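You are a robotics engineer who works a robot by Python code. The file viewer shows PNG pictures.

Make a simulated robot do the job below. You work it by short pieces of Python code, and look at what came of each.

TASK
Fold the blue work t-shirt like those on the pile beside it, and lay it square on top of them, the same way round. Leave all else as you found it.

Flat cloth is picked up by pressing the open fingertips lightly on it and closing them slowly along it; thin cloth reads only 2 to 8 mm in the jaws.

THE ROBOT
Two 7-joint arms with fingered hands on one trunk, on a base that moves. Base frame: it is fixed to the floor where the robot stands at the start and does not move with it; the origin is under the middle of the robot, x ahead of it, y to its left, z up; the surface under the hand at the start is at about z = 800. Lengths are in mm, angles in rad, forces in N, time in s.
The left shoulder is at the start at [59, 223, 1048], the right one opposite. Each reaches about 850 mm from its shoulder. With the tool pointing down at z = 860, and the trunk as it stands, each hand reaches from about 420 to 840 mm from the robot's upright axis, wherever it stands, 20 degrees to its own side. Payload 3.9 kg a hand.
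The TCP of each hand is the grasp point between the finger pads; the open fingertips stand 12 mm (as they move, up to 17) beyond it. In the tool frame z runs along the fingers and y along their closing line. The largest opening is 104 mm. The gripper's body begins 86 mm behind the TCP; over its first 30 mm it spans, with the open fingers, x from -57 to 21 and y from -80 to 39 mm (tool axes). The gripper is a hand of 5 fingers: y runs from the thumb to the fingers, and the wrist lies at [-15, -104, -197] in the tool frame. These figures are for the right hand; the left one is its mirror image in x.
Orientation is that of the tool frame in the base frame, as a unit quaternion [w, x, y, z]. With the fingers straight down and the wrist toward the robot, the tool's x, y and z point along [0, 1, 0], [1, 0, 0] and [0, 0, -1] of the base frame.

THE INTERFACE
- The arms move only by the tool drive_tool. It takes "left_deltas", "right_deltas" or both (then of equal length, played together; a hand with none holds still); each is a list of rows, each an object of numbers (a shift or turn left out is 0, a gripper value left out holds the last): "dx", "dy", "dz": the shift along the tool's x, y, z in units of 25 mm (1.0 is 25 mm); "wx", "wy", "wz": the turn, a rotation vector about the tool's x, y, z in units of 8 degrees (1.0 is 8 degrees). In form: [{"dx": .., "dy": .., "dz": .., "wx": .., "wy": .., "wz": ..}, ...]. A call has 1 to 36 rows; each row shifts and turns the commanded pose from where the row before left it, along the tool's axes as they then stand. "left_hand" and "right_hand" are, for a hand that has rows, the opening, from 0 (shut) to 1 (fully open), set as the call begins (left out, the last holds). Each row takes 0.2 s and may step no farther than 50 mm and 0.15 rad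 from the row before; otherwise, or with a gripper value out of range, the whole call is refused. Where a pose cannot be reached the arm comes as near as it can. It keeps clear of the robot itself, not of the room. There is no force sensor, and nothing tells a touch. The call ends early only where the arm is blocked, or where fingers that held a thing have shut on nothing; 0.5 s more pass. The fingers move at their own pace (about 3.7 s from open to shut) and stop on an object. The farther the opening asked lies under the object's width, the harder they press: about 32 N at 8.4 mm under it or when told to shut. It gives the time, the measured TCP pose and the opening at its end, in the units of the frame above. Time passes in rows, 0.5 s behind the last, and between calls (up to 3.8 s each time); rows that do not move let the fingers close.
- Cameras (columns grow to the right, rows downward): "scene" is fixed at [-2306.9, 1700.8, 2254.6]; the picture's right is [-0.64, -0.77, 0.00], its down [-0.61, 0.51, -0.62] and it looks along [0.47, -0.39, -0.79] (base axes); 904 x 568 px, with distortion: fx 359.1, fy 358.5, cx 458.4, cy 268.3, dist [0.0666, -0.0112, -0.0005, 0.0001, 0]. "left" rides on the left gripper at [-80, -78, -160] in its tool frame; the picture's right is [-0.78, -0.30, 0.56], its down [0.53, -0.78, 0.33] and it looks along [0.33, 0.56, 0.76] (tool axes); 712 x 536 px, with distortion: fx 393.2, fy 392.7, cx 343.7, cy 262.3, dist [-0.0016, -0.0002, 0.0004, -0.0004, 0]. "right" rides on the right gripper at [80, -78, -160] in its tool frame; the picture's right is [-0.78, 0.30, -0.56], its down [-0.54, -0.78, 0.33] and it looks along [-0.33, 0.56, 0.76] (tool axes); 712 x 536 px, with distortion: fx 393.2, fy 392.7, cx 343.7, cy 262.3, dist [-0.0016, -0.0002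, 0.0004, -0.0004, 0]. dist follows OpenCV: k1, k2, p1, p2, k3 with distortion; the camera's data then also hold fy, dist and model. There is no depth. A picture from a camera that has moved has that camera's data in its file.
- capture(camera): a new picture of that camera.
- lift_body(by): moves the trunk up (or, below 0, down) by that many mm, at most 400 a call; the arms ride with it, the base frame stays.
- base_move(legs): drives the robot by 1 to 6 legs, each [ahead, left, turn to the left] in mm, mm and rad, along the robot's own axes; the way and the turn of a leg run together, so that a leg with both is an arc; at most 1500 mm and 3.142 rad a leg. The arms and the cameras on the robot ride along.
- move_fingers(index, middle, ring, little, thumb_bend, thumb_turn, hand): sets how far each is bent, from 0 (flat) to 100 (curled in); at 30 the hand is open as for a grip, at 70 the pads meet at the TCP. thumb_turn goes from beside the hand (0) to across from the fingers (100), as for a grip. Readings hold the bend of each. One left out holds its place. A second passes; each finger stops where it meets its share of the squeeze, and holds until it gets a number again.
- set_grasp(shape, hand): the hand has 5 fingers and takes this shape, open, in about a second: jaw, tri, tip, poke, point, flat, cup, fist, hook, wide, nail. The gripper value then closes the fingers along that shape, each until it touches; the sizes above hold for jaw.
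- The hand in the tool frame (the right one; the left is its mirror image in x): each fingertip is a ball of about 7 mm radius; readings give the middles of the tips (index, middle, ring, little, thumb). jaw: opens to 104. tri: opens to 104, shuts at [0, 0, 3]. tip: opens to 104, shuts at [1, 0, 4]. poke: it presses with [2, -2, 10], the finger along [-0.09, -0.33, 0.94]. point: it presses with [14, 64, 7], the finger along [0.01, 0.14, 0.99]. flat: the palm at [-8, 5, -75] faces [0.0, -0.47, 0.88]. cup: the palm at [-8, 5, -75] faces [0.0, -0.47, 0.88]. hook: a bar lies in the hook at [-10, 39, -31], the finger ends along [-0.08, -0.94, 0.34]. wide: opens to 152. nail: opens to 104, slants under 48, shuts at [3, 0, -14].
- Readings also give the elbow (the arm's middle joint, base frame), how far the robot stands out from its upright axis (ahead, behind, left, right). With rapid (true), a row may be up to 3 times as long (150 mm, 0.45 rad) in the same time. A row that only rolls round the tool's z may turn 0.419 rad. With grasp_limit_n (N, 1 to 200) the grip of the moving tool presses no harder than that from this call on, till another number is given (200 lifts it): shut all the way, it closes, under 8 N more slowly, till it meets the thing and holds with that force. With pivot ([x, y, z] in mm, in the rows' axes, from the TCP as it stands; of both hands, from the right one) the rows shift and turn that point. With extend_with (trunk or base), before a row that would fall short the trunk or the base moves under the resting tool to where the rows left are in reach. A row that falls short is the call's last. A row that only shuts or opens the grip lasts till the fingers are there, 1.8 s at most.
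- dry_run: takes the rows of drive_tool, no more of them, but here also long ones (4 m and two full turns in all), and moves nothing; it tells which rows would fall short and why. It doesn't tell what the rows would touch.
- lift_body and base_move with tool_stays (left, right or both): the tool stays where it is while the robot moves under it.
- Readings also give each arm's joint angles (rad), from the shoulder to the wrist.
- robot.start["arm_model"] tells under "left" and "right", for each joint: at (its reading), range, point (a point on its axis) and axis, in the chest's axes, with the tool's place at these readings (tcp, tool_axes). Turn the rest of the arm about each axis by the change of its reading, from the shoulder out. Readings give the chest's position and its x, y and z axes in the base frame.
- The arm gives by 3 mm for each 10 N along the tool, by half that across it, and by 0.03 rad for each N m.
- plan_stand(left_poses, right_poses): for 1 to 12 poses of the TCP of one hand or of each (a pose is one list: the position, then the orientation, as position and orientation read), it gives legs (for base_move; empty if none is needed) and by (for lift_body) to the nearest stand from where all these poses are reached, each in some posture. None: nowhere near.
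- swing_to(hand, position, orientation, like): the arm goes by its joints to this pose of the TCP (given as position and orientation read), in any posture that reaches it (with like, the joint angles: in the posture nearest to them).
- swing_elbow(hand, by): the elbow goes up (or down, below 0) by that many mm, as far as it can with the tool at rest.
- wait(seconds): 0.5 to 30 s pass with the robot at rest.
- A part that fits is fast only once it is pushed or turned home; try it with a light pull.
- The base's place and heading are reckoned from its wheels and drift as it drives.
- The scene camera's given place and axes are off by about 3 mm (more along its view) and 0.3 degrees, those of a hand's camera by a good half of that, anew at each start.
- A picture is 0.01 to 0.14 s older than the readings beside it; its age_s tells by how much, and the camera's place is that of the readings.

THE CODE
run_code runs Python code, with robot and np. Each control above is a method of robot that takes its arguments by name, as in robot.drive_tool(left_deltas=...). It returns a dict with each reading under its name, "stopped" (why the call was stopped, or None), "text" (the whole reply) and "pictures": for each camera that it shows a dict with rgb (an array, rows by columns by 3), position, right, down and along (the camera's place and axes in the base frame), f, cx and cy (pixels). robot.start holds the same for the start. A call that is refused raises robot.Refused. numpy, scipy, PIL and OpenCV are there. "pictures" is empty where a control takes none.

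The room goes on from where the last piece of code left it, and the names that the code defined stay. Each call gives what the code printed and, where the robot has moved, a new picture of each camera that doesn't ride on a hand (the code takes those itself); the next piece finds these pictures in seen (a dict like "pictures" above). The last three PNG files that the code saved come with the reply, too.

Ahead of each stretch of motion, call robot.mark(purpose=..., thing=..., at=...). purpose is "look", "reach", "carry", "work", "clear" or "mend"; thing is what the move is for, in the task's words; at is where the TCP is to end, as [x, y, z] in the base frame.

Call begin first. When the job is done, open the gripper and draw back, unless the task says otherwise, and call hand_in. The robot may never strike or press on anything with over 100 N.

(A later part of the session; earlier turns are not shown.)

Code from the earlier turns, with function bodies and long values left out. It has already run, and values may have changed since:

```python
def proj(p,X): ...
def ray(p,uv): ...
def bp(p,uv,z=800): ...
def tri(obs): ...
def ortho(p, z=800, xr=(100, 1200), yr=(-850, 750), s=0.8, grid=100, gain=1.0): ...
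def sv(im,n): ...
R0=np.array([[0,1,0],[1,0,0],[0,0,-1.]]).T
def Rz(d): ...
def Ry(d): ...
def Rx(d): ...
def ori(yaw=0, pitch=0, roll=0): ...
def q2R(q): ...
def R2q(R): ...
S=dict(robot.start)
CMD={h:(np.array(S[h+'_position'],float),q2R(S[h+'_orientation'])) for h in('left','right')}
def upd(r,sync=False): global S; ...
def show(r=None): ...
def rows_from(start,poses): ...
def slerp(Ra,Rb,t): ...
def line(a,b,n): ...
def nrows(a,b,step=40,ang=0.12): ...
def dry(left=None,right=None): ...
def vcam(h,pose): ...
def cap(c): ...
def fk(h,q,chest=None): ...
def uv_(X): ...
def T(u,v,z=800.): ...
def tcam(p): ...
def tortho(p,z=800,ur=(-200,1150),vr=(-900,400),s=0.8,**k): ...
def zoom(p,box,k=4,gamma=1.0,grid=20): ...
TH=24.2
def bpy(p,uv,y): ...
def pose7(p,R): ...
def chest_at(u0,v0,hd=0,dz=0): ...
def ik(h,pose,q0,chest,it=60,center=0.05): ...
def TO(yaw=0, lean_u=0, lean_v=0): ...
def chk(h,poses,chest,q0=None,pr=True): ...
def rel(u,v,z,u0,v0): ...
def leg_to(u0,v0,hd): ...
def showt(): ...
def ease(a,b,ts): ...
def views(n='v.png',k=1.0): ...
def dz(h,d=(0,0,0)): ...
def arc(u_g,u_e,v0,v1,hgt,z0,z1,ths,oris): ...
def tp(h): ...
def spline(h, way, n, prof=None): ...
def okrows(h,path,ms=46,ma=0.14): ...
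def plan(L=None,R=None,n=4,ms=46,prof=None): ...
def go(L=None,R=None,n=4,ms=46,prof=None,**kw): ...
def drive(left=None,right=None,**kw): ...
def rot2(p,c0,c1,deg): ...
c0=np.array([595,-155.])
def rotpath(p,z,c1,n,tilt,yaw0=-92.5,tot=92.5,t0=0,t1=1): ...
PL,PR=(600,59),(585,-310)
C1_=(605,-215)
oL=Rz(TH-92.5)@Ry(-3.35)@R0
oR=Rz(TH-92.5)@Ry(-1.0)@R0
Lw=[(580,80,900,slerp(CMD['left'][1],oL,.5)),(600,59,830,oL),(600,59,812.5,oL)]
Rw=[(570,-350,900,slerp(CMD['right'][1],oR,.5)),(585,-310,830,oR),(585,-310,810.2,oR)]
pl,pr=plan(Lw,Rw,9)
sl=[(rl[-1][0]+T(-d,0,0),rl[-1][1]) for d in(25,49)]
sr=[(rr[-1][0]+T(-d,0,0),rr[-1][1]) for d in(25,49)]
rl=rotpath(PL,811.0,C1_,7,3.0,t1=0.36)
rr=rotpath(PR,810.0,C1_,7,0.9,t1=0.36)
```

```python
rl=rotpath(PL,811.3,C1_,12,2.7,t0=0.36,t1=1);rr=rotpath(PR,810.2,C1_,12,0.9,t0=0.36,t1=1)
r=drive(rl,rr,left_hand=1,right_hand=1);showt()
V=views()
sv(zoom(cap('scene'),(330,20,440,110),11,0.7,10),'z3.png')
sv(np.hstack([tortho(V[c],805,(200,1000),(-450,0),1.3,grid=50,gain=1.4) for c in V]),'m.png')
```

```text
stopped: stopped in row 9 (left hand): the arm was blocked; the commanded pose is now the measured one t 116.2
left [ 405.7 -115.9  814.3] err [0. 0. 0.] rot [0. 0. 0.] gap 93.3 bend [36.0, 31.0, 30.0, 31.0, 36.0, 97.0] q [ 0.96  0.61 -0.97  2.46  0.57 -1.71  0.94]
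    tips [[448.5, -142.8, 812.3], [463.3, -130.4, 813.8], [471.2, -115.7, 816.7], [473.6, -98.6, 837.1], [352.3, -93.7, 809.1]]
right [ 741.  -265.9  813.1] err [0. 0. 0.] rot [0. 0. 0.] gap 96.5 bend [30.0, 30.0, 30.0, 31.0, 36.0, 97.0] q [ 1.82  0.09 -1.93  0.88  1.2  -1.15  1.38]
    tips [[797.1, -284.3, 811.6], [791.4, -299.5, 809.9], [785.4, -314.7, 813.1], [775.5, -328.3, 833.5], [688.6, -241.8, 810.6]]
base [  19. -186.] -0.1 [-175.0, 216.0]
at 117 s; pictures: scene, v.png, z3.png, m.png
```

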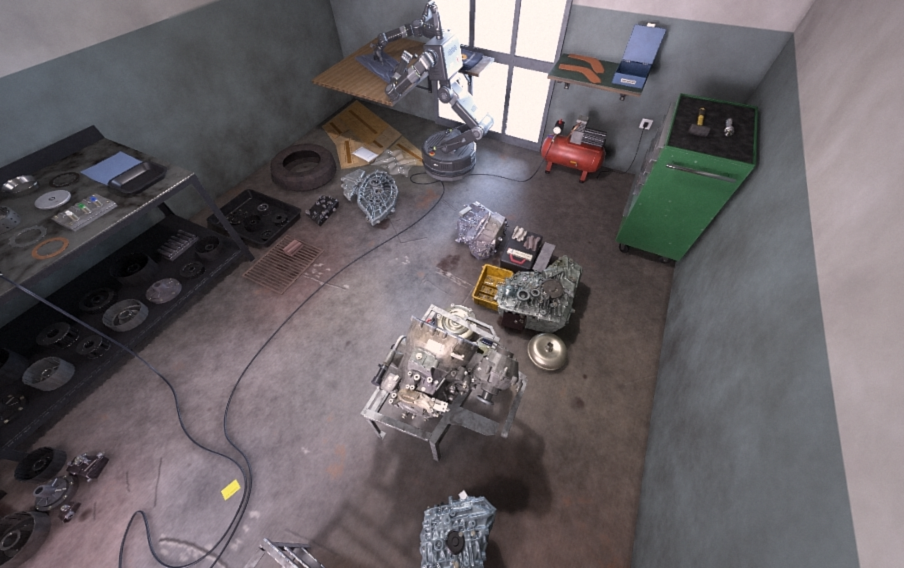

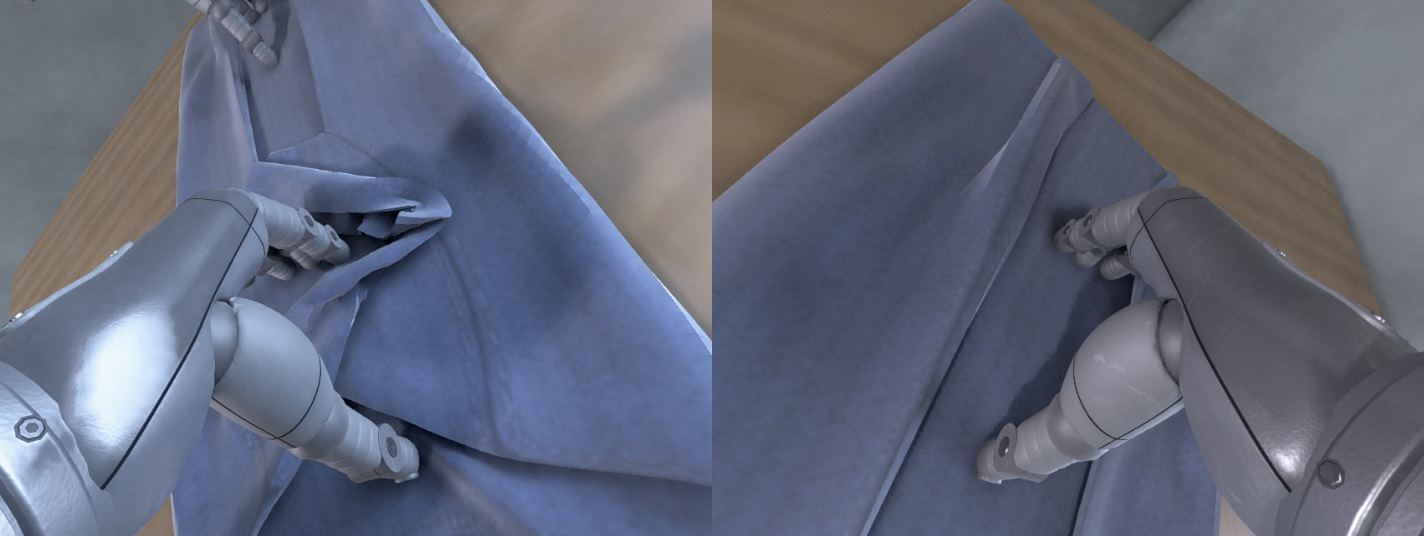

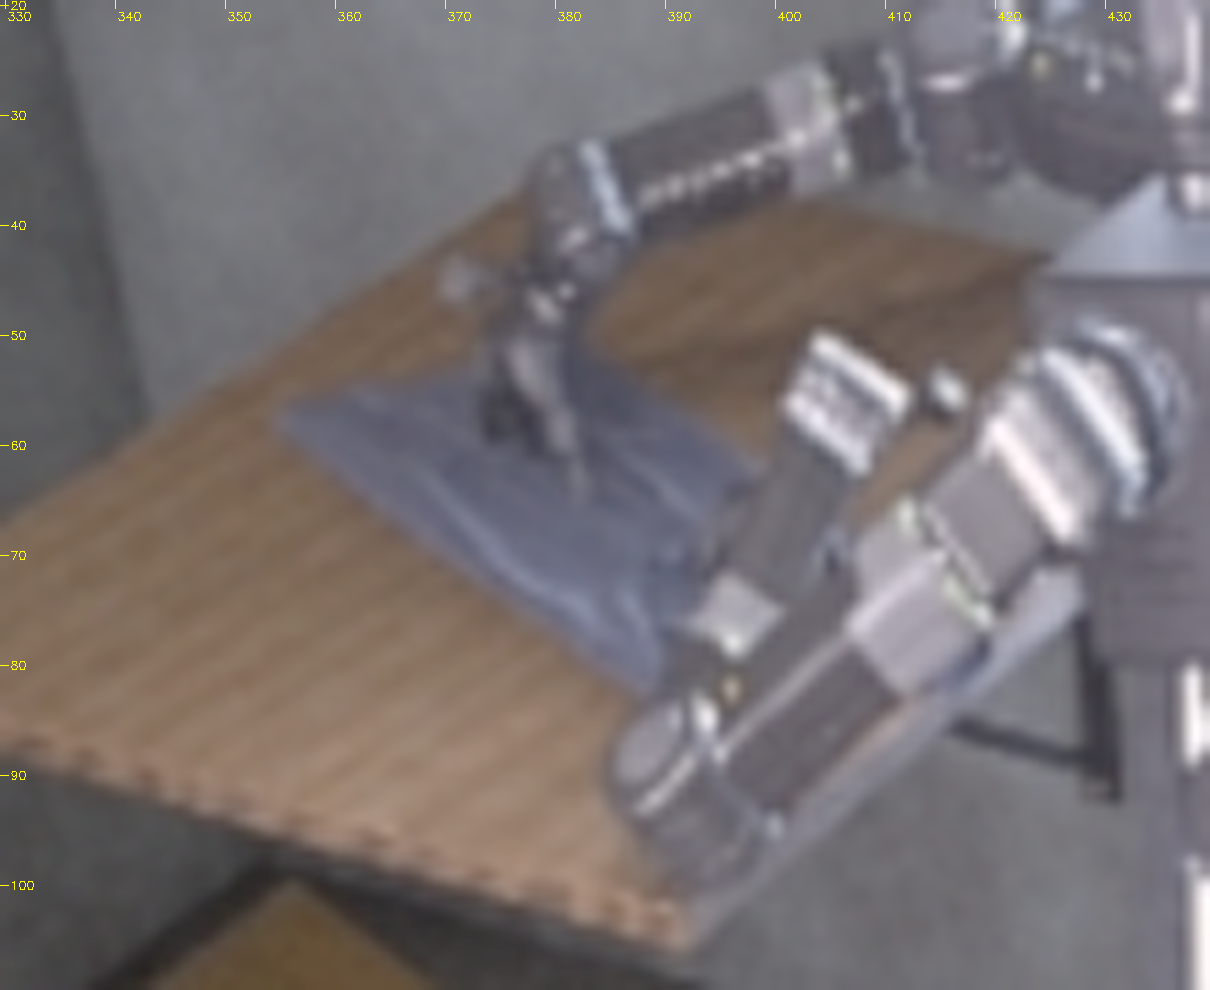

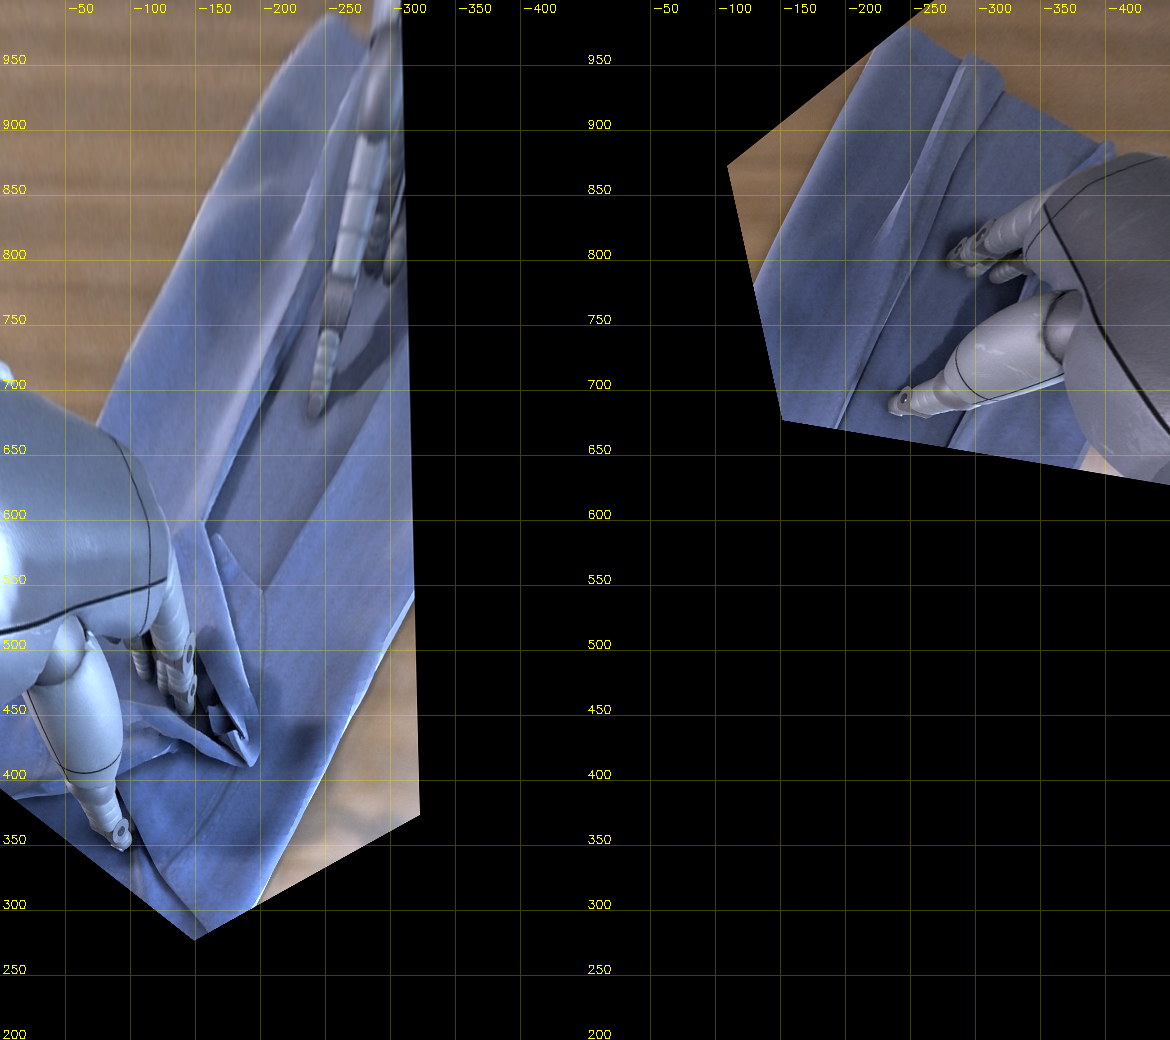

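```python
print(r['text'])
print('elbow',uv_(S['left_elbow']))
p,R,pts,ax=fk('left',S['left_joint angles']);print(np.round(uv_(pts)))
print([np.round(uv_(x[0])).tolist() for x in rl])
sv(zoom(cap('scene'),(360,10,490,130),9,0.7,10),'z3.png')
```

```text
time_s: 116.2
left_position: [417.6, 60.6, 814.3]
left_orientation: [0.022, 0.703, 0.71, 0.021]
left_finger_gap: 93.3
left_shape: jaw
left_bend: [36.0, 31.0, 30.0, 31.0, 36.0, 97.0]
left_fingertips: [[-7.5, 49.7, 5.0], [9.8, 58.4, 4.0], [26.4, 59.9, 1.2], [43.0, 56.5, -19.5], [-1.1, -58.1, 1.7]]
left_joint angles: [0.962, 0.614, -0.974, 2.463, 0.567, -1.709, 0.937]
left_elbow: [172.0, 310.0, 865.0]
right_position: [784.9, 61.2, 813.1]
right_orientation: [0.007, 0.705, 0.709, 0.003]
right_finger_gap: 96.5
right_shape: jaw
right_bend: [30.0, 30.0, 30.0, 31.0, 36.0, 97.0]
right_fingertips: [[5.9, 58.7, 2.3], [-10.3, 59.6, 4.1], [-26.6, 60.3, 1.0], [-43.2, 57.1, -19.3], [0.9, -57.7, 1.7]]
right_joint angles: [1.82, 0.093, -1.934, 0.883, 1.199, -1.152, 1.375]
right_elbow: [542.0, -218.0, 1070.0]
left joints allow a turn about the tool's z of: [4.189, -0.349]
right joints allow a turn about the tool's z of: [0.524, -1.396]
trunk travel left (down, up): [-175.0, 216.0]
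robot x, y, heading: [93.4, -162.3, 0.42]
stands out: [790.0, 420.0, 470.0, 310.0]
chest position: [112.3, -153.8, 1056.7]
chest axes: [[0.8996, 0.4033, -0.1676], [-0.4091, 0.9125, 0.0004], [0.1531, 0.0682, 0.9859]]
stopped in row 9 (left hand): the arm was blocked; the commanded pose is now the measured one
elbow [283.96080047 212.25047419 865.        ]
[[  77.  -34. 1051.]
 [  77.   36. 1051.]
 [ 135.   92.  995.]
 [ 283.  211.  865.]
 [ 303.  123.  906.]
 [ 304.  -57. 1006.]
 [ 336.  -71.  965.]]
[[471.0, -9.0, 811.0], [457.0, -23.0, 811.0], [444.0, -40.0, 811.0], [433.0, -57.0, 811.0], [423.0, -75.0, 811.0], [414.0, -94.0, 811.0], [406.0, -114.0, 811.0], [400.0, -134.0, 811.0], [395.0, -155.0, 811.0], [392.0, -176.0, 811.0], [391.0, -198.0, 811.0], [391.0, -219.0, 811.0]]
at 119 s; pictures: z3.png
```

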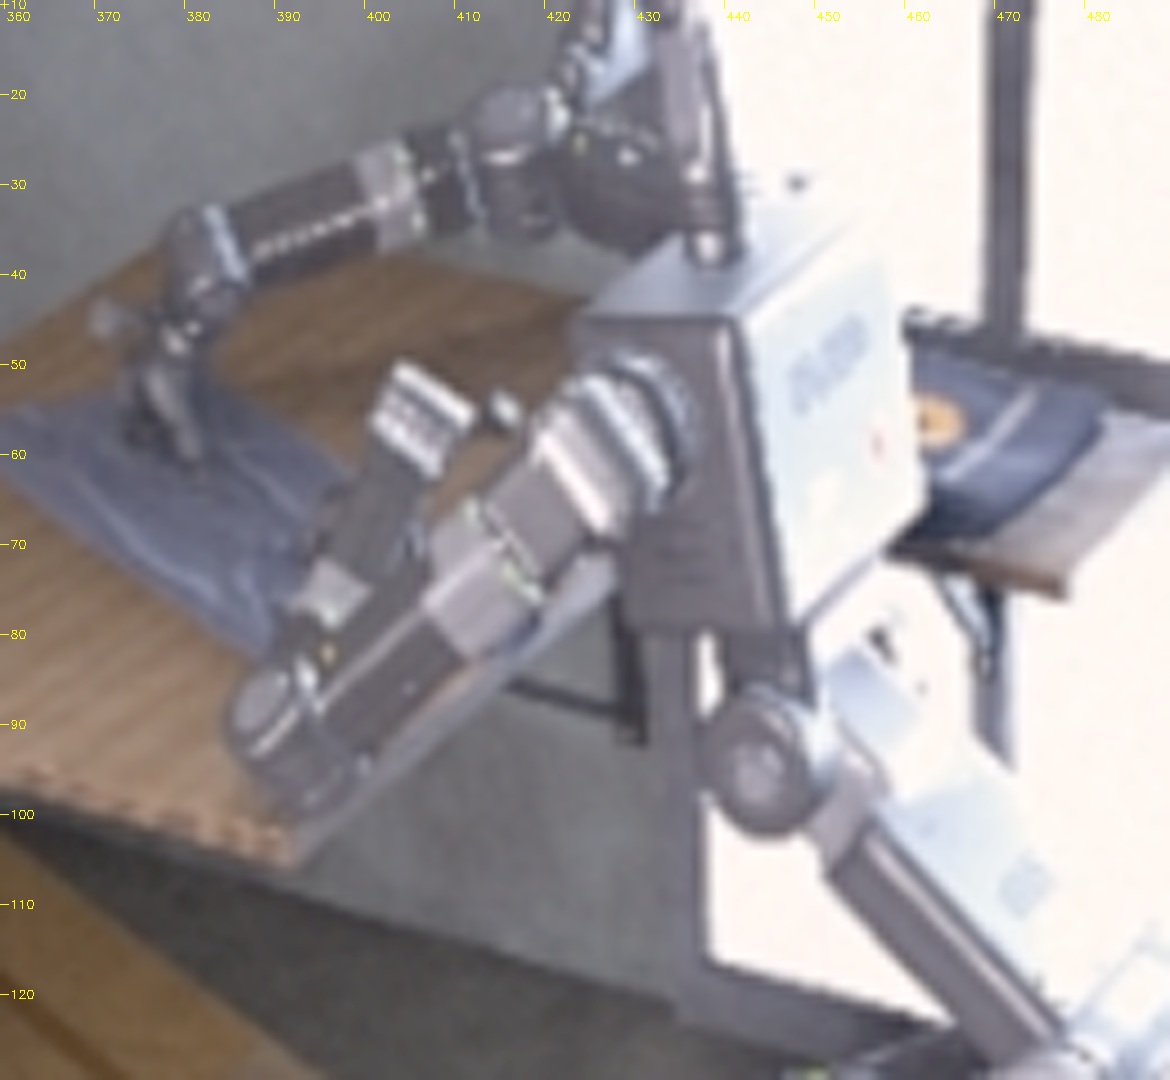

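```python
robot.mark(purpose='mend',thing='left elbow, too low over the table',at=[float(x) for x in S['left_position']])
r=robot.swing_elbow(hand='left',by=190);upd(r);showt();print(uv_(S['left_elbow']),uv_(S['right_elbow']))
upd(r,True)
_showt=showt
def showt():
    _showt();print('elbows',np.round(uv_(S['left_elbow'])),np.round(uv_(S['right_elbow'])))
for h in('left','right'):
    R=Rz(-TH)@CMD[h][1];print(h,'yaw',np.degrees(np.arctan2(R[1,1],R[0,1])),'tilt',np.degrees(np.arcsin(R[2,1])),np.degrees(np.arcsin(R[2,0])))
```

```text
stopped: None t 120.7
left [ 405.8 -114.8  813.9] err [ 0.   1.1 -0.4] rot [-0.1  0.1 -0. ] gap 98.3 bend [36.0, 30.0, 30.0, 31.0, 32.0, 97.0] q [ 1.76  0.74 -1.79  2.47  0.71 -1.31  1.48]
    tips [[450.7, -141.1, 812.2], [464.5, -128.4, 814.4], [471.2, -114.6, 816.2], [473.7, -97.5, 836.6], [351.3, -90.6, 809.2]]
right [ 741.5 -265.1  813. ] err [ 0.5  0.8 -0.1] rot [-0.1  0.1 -0.2] gap 97.2 bend [30.0, 30.0, 30.0, 31.0, 35.0, 97.0] q [ 1.82  0.1  -1.93  0.89  1.2  -1.16  1.38]
    tips [[797.5, -283.7, 811.4], [790.5, -300.0, 809.4], [785.9, -314.8, 813.3], [775.8, -327.6, 833.3], [687.8, -241.2, 811.6]]
base [  19. -186.] -0.1 [-175.0, 216.0]
[ 333.23487285  243.8268228  1051.        ] [ 405.50807867 -422.34251282 1071.        ]
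left yaw -23.626992373663665 tilt 3.404221315966088 -0.1789075009288268
right yaw -24.035335009887024 tilt 0.7287727849394342 -0.4062162228510785
at 121 s; pictures: scene
```

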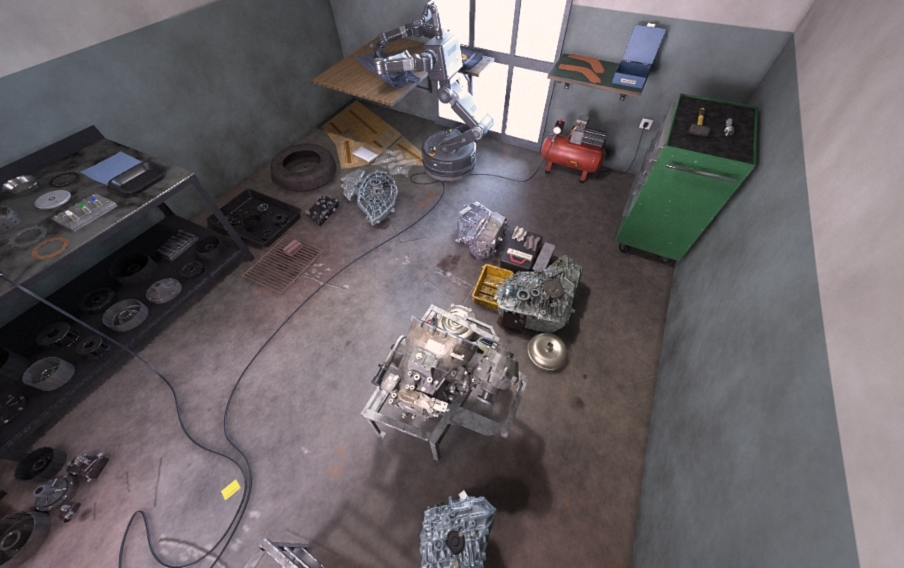

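```python
robot.mark(purpose='work',thing='turn the blue t-shirt on the table, collar toward the robot',at=T(345,-212,811).tolist())
l0=tp('left')[:2];r0=tp('right')[:2]
rl=[];rr=[]
n=8
for i in range(1,n+1):
    t=i/n;a=27.0*t
    l=l0+(np.array([388,-212])-l0)*t; rq=l+Rz(a)[:2,:2]@(r0-l0)
    rl.append((T(l[0],l[1],811.5),Rz(TH-23.7+a)@Ry(-2.9)@R0));rr.append((T(rq[0],rq[1],810.3),Rz(TH-24+a)@Ry(-0.9)@R0))
for d in(12,28,43):
    rl.append((rl[n-1][0]+T(-d,0,0),rl[n-1][1]));rr.append((rr[n-1][0]+T(-d,0,0),rr[n-1][1]))
t=dry(rl,rr);print(t[:400])
if 'every row' in t:
    r=drive(rl,rr);showt()
    V=views()
    sv(zoom(cap('scene'),(330,20,440,110),11,0.7,10),'z3.png')
    sv(np.hstack([tortho(V[c],805,(200,1000),(-450,0),1.3,grid=50,gain=1.4) for c in V]),'m.png')
```

```text
every row is in reach
left fingertips at the last pose, as now bent (base frame): [[450.0, -33.0, 809.0], [450.0, -15.0, 811.0], [443.0, 0.0, 813.0], [431.0, 12.0, 833.0], [349.0, -80.0, 807.0]]
right fingertips at the last pose, as now bent (base frame): [[778.0, 147.0, 808.0], [787.0, 132.0, 807.0], [795.0, 118.0, 810.0], [799.0, 103.0, 830.0], [677.0, 88.0, 808.0]]
stopped: None t 123.5
left [ 347.1 -213.2  813.3] err [ 2.1 -1.2  1.8] rot [ 0.1 -0.4  0.2] gap 96.7 bend [36.0, 29.0, 30.0, 31.0, 33.0, 97.0] q [ 1.82  0.05 -1.79  2.32  0.97 -1.85  2.32]
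    tips [[398.4, -216.4, 811.7], [406.6, -198.3, 812.6], [405.3, -183.2, 815.5], [399.7, -166.9, 835.9], [288.3, -216.8, 807.4]]
right [ 712.5 -194.2  812.3] err [ 0.2 -0.7  2. ] rot [ 0.2 -0.1 -0.1] gap 93.9 bend [30.0, 30.0, 30.0, 31.0, 38.0, 97.0] q [ 1.84  0.13 -1.91  1.08  1.21 -0.95  1.11]
    tips [[770.9, -185.4, 811.2], [771.6, -201.1, 809.3], [773.9, -218.6, 812.7], [771.3, -234.6, 832.6], [658.0, -197.2, 809.7]]
base [  19. -186.] -0.1 [-175.0, 216.0]
elbows [ 406.   32. 1071.] [ 404. -434. 1075.]
at 124 s; pictures: scene, v.png, z3.png, m.png
```

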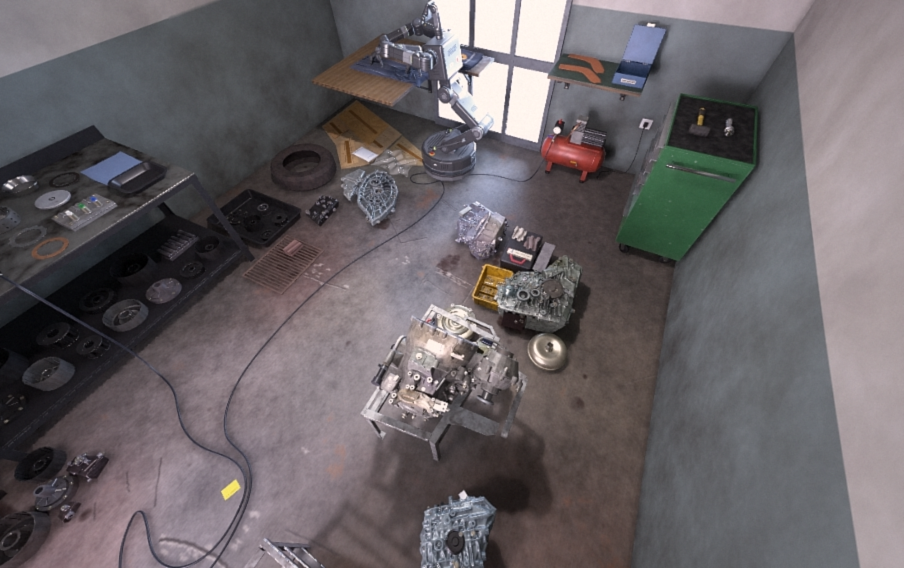

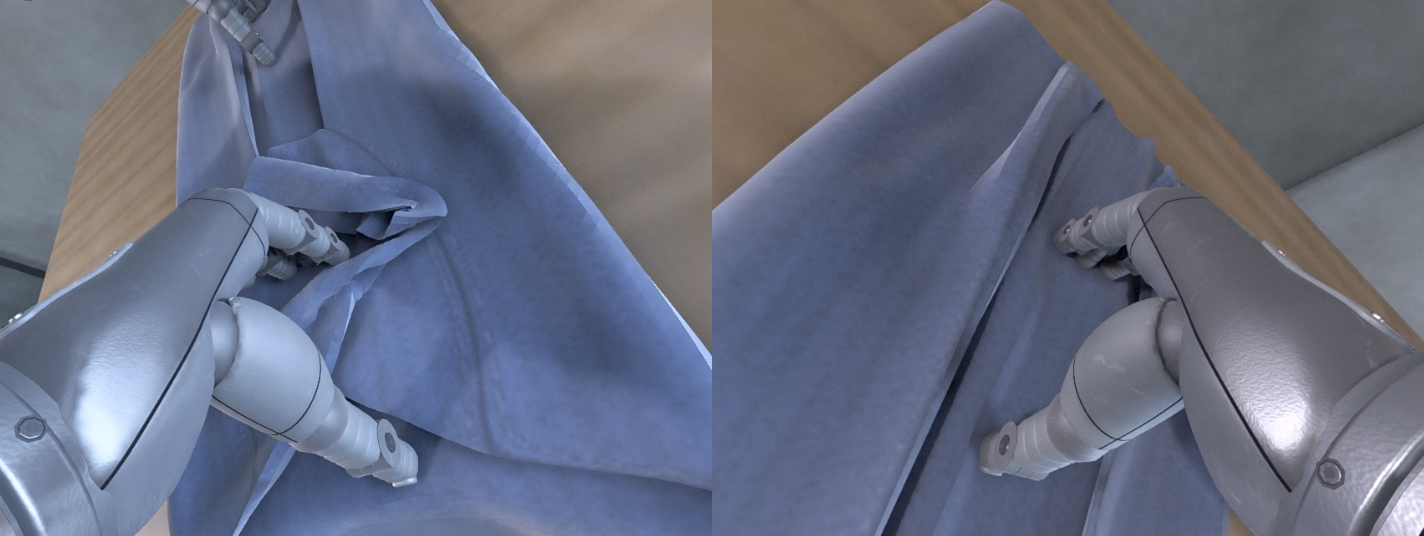

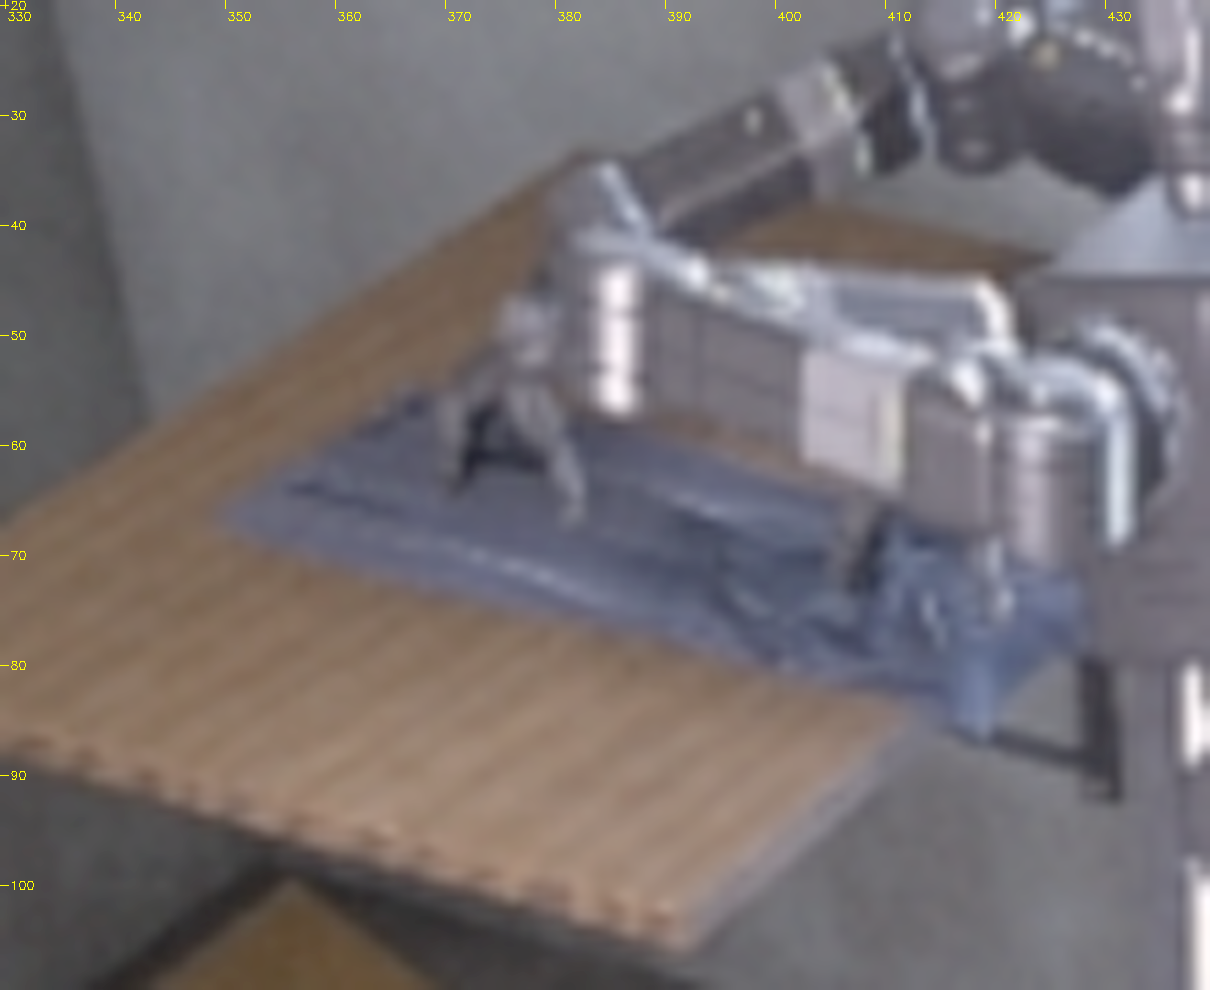

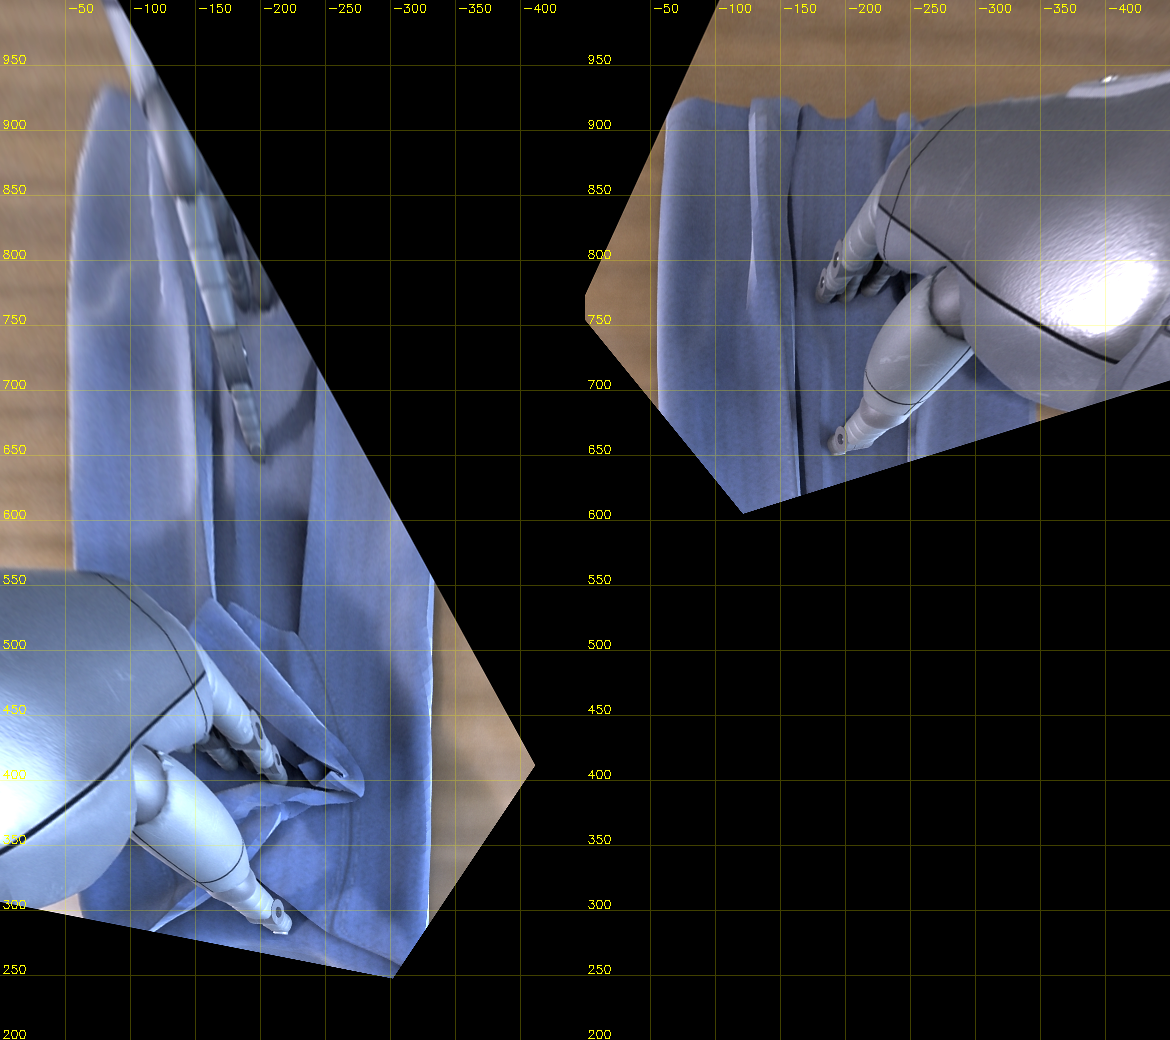

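```python
robot.mark(purpose='reach',thing='hem corners of the blue t-shirt',at=T(360,-170,930).tolist())
r=go([(346,-211,850,TO(2,2)),(360,-170,930,TO(-12,0))],[(714,-196,850,TO(3,1)),(735,-290,930,TO(10,3))],6)
H1=views()
sv(np.hstack([tortho(H1[c],805,(150,1000),(-450,50),1.3,grid=50,gain=1.4) for c in V]),'m.png')
```

```text
stopped: None t 126.5
left [ 360.7 -170.5  929.4] err [ 0.7 -0.5 -0.6] rot [0.1 0.3 0.1] gap 102.7 bend [31.0, 30.0, 30.0, 31.0, 30.0, 97.0] q [ 2.12  0.4  -1.55  2.42  1.3  -1.58  1.83]
    tips [[415.0, -187.2, 926.1], [420.8, -171.9, 926.3], [424.7, -157.0, 928.0], [424.9, -140.1, 948.8], [302.1, -157.4, 927.5]]
right [ 735.3 -291.   929.4] err [ 0.3 -1.  -0.6] rot [-0.1  0.  -0. ] gap 98.5 bend [30.0, 30.0, 30.0, 31.0, 34.0, 97.0] q [ 1.98  0.37 -1.79  1.11  1.41 -0.98  0.68]
    tips [[792.2, -275.0, 930.0], [794.8, -292.1, 929.1], [798.7, -308.2, 931.3], [798.0, -323.7, 952.0], [677.2, -301.2, 924.7]]
base [  19. -186.] -0.1 [-175.0, 216.0]
elbows [ 365.  146. 1166.] [ 382. -508. 1122.]
at 126 s; pictures: scene, v.png, m.png
```

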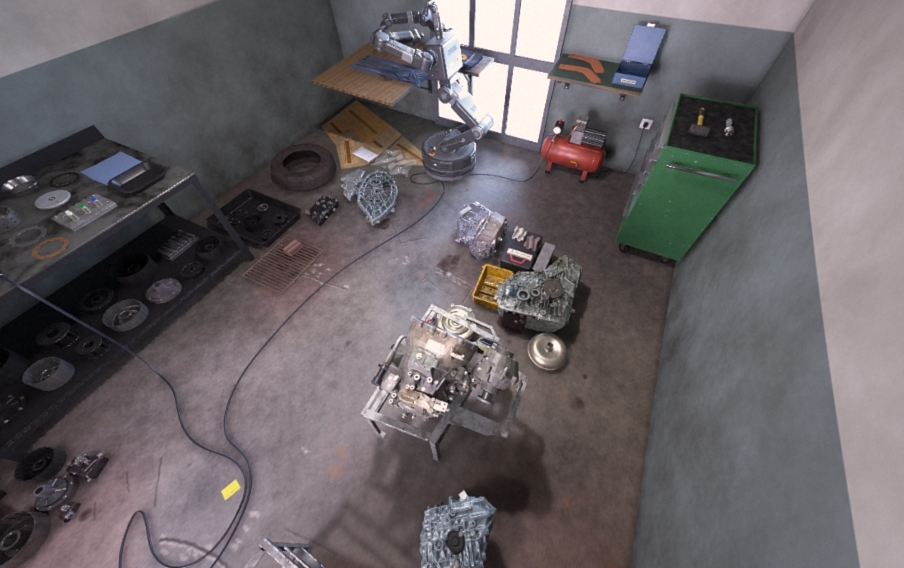

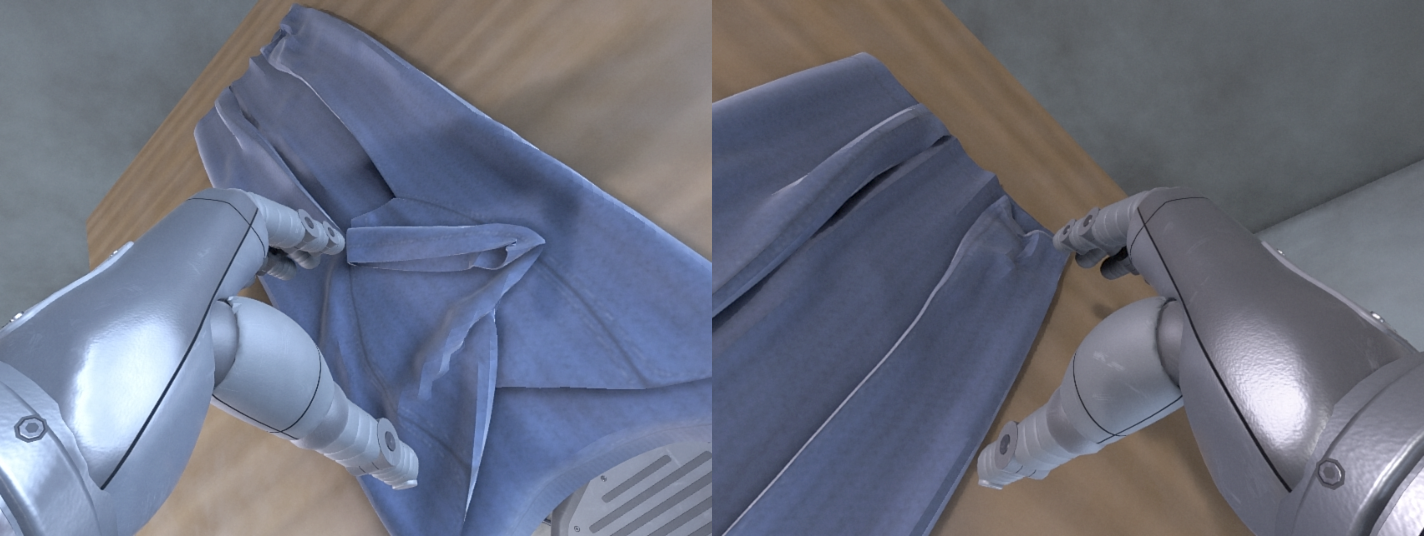

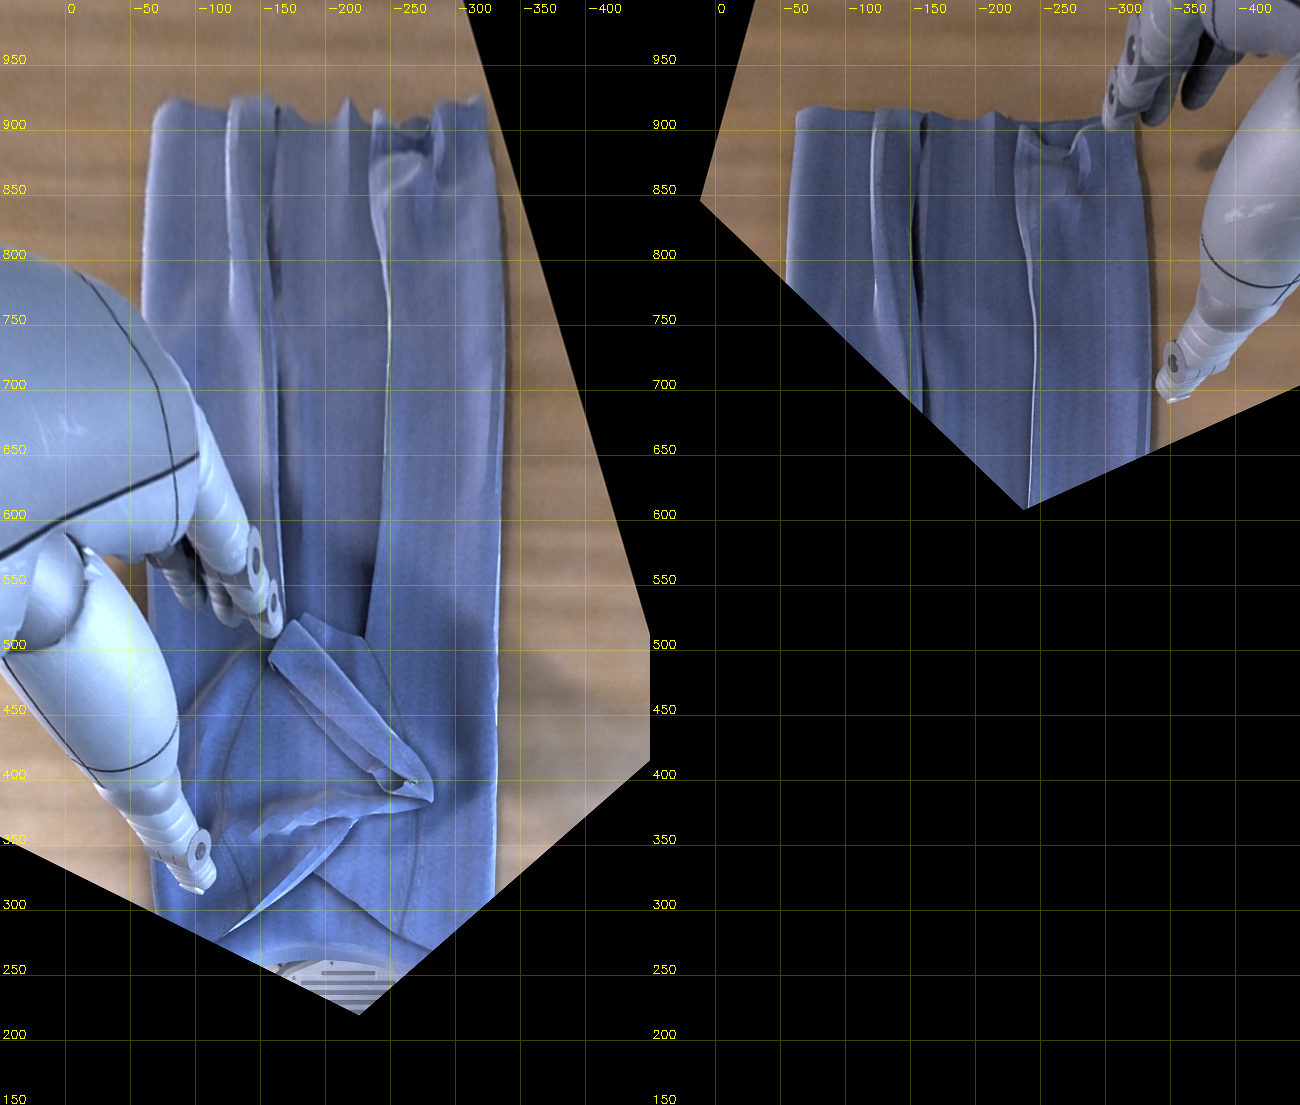

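```python
robot.mark(purpose='reach',thing='hem corners of the blue t-shirt',at=T(835,-85,900).tolist())
r=go([(540,-105,925,TO(-12,1)),(715,-80,900,TO(-12,2))],[(725,-305,915,TO(11,2)),(715,-310,900,TO(12,2))],9,left_hand=0.32,right_hand=0.32)
if r and r['stopped'] is None:
    r=robot.base_move(legs=[leg_to(140,-190,0)]);upd(r,True);showt()
    H2=views()
    sv(np.hstack([tortho(H2[c],806,(740,1000),(-360,-20),2.1,grid=20,gain=1.4) for c in V]),'m.png')
```

```text
stopped: None t 128.8
left [715.3 -79.2 899. ] err [ 0.3  0.8 -1. ] rot [ 0.1  0.5 -0.1] gap 34.3 bend [58.0, 57.0, 57.0, 57.0, 56.0, 100.0] q [ 1.87  0.44 -1.65  1.24  1.27 -1.04  0.69]
    tips [[737.1, -89.0, 895.1], [741.0, -74.1, 895.9], [745.3, -57.4, 899.4], [749.6, -43.4, 912.1], [690.2, -74.2, 894.6]]
right [ 715.1 -310.6  899.2] err [ 0.1 -0.6 -0.8] rot [ 0.3 -0.   0.1] gap 34.3 bend [57.0, 57.0, 57.0, 57.0, 56.0, 100.0] q [ 1.95  0.47 -1.8   1.26  1.37 -0.94  0.7 ]
    tips [[737.3, -299.7, 896.0], [741.2, -316.3, 896.6], [744.5, -332.3, 899.6], [749.9, -346.6, 913.2], [690.9, -315.1, 895.5]]
base [  19. -186.] -0.1 [-175.0, 216.0]
elbows [ 380.  158. 1088.] [ 372. -541. 1110.]
stopped: None t 130.9
left [833.5 -82.2 899.7] err [0. 0. 0.] rot [0. 0. 0.] gap 34.3 bend [58.0, 57.0, 57.0, 57.0, 56.0, 100.0] q [ 1.87  0.44 -1.65  1.24  1.26 -1.04  0.7 ]
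    tips [[855.4, -92.0, 896.0], [859.3, -77.1, 896.7], [863.6, -60.4, 900.2], [867.7, -46.4, 912.9], [808.5, -77.2, 895.2]]
right [ 834.1 -313.   899.9] err [0. 0. 0.] rot [0. 0. 0.] gap 34.3 bend [57.0, 57.0, 57.0, 57.0, 56.0, 100.0] q [ 1.95  0.47 -1.8   1.26  1.37 -0.94  0.7 ]
    tips [[856.3, -302.1, 896.7], [860.2, -318.7, 897.4], [863.5, -334.7, 900.4], [868.8, -349.0, 914.0], [809.9, -317.5, 896.1]]
base [ 141. -190.] -0.1 [-175.0, 216.0]
elbows [ 500.  156. 1089.] [ 492. -543. 1110.]
at 131 s; pictures: scene, v.png, m.png
```

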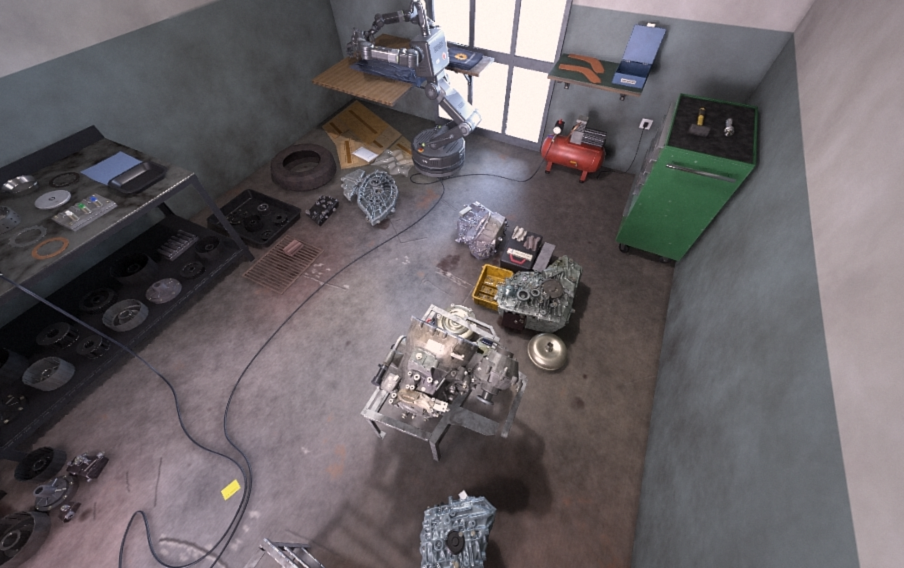

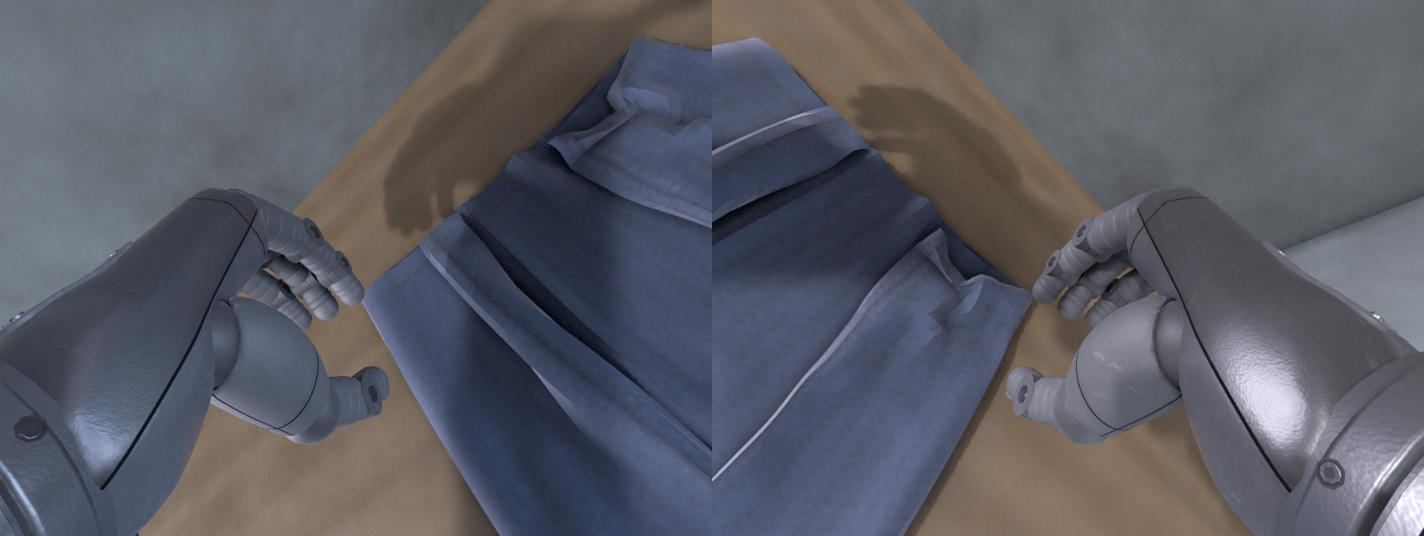

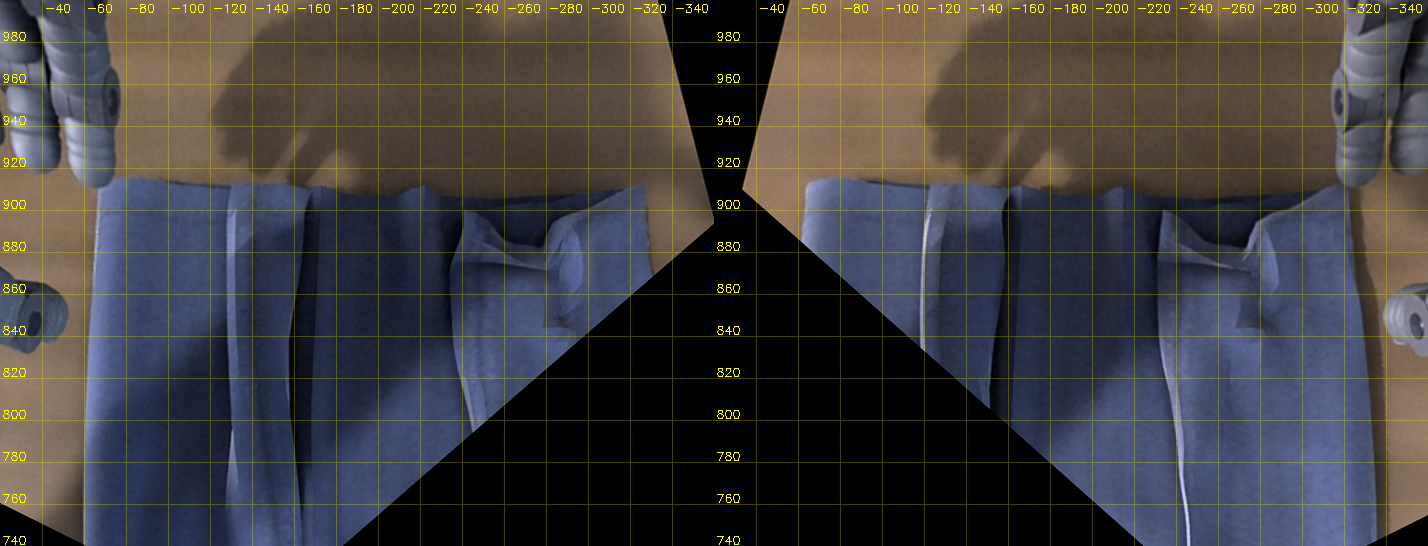

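```python
import inspect
showt()
P=views('v70')
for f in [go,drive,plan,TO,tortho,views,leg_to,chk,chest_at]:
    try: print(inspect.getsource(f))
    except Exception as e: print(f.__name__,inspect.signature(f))
```

```text
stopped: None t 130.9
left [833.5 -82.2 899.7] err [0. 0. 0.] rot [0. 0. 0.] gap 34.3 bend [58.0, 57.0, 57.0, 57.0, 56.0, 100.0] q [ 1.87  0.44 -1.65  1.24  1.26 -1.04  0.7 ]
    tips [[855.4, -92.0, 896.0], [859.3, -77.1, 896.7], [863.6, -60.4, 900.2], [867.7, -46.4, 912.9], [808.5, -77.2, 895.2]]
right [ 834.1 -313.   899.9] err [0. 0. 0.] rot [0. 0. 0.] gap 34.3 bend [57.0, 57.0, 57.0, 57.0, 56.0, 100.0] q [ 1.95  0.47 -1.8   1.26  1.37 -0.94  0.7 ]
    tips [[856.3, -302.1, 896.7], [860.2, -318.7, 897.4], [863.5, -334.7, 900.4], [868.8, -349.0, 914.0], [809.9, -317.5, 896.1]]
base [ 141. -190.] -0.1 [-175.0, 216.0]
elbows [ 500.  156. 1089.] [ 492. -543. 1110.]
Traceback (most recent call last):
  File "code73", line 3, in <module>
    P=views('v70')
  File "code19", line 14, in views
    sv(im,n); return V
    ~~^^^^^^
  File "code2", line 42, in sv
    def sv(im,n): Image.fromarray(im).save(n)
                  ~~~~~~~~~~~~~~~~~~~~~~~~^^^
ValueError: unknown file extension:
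at 131 s; pictures: none, as the robot has not moved
```

```python
P=views('v70.png')
```

```text
at 131 s; pictures: v70.png
```

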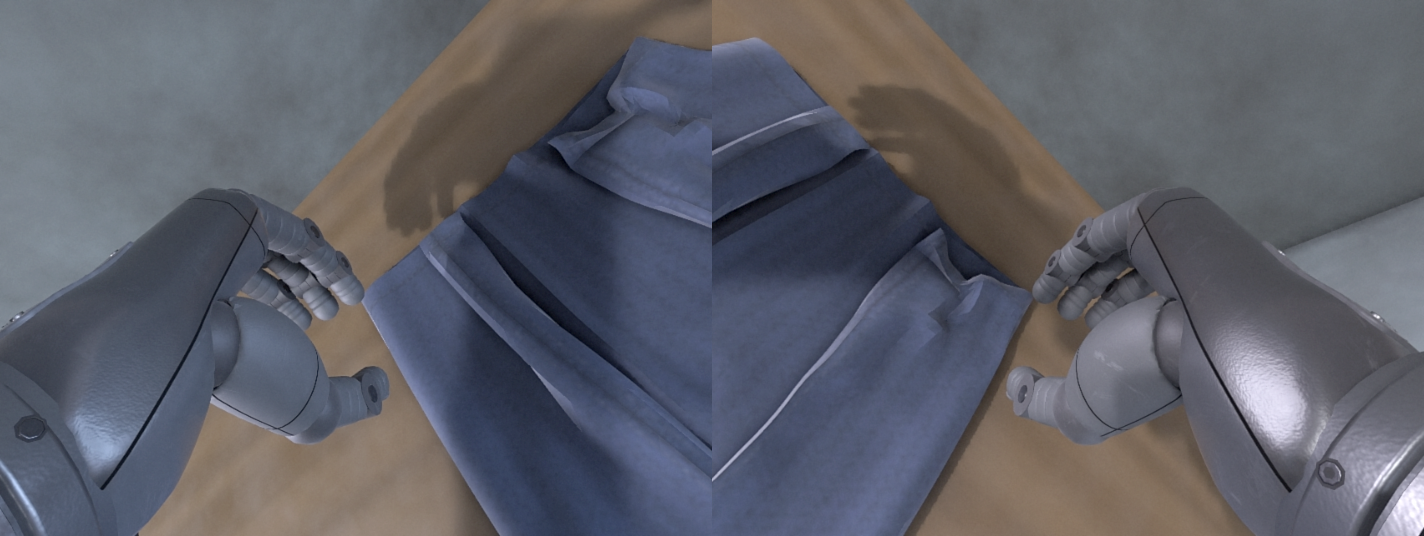

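```python
a=tortho(P['left'],806,(740,980),(-380,0),2.0,grid=50)
b=tortho(P['right'],806,(740,980),(-380,0),2.0,grid=50)
sv(np.hstack([a,b]),'o70.png')
sc=cap('scene'); sv(zoom(sc,(320,10,520,130),6,0.8),'s70.png')
```

```text
at 131 s; pictures: o70.png, s70.png
```

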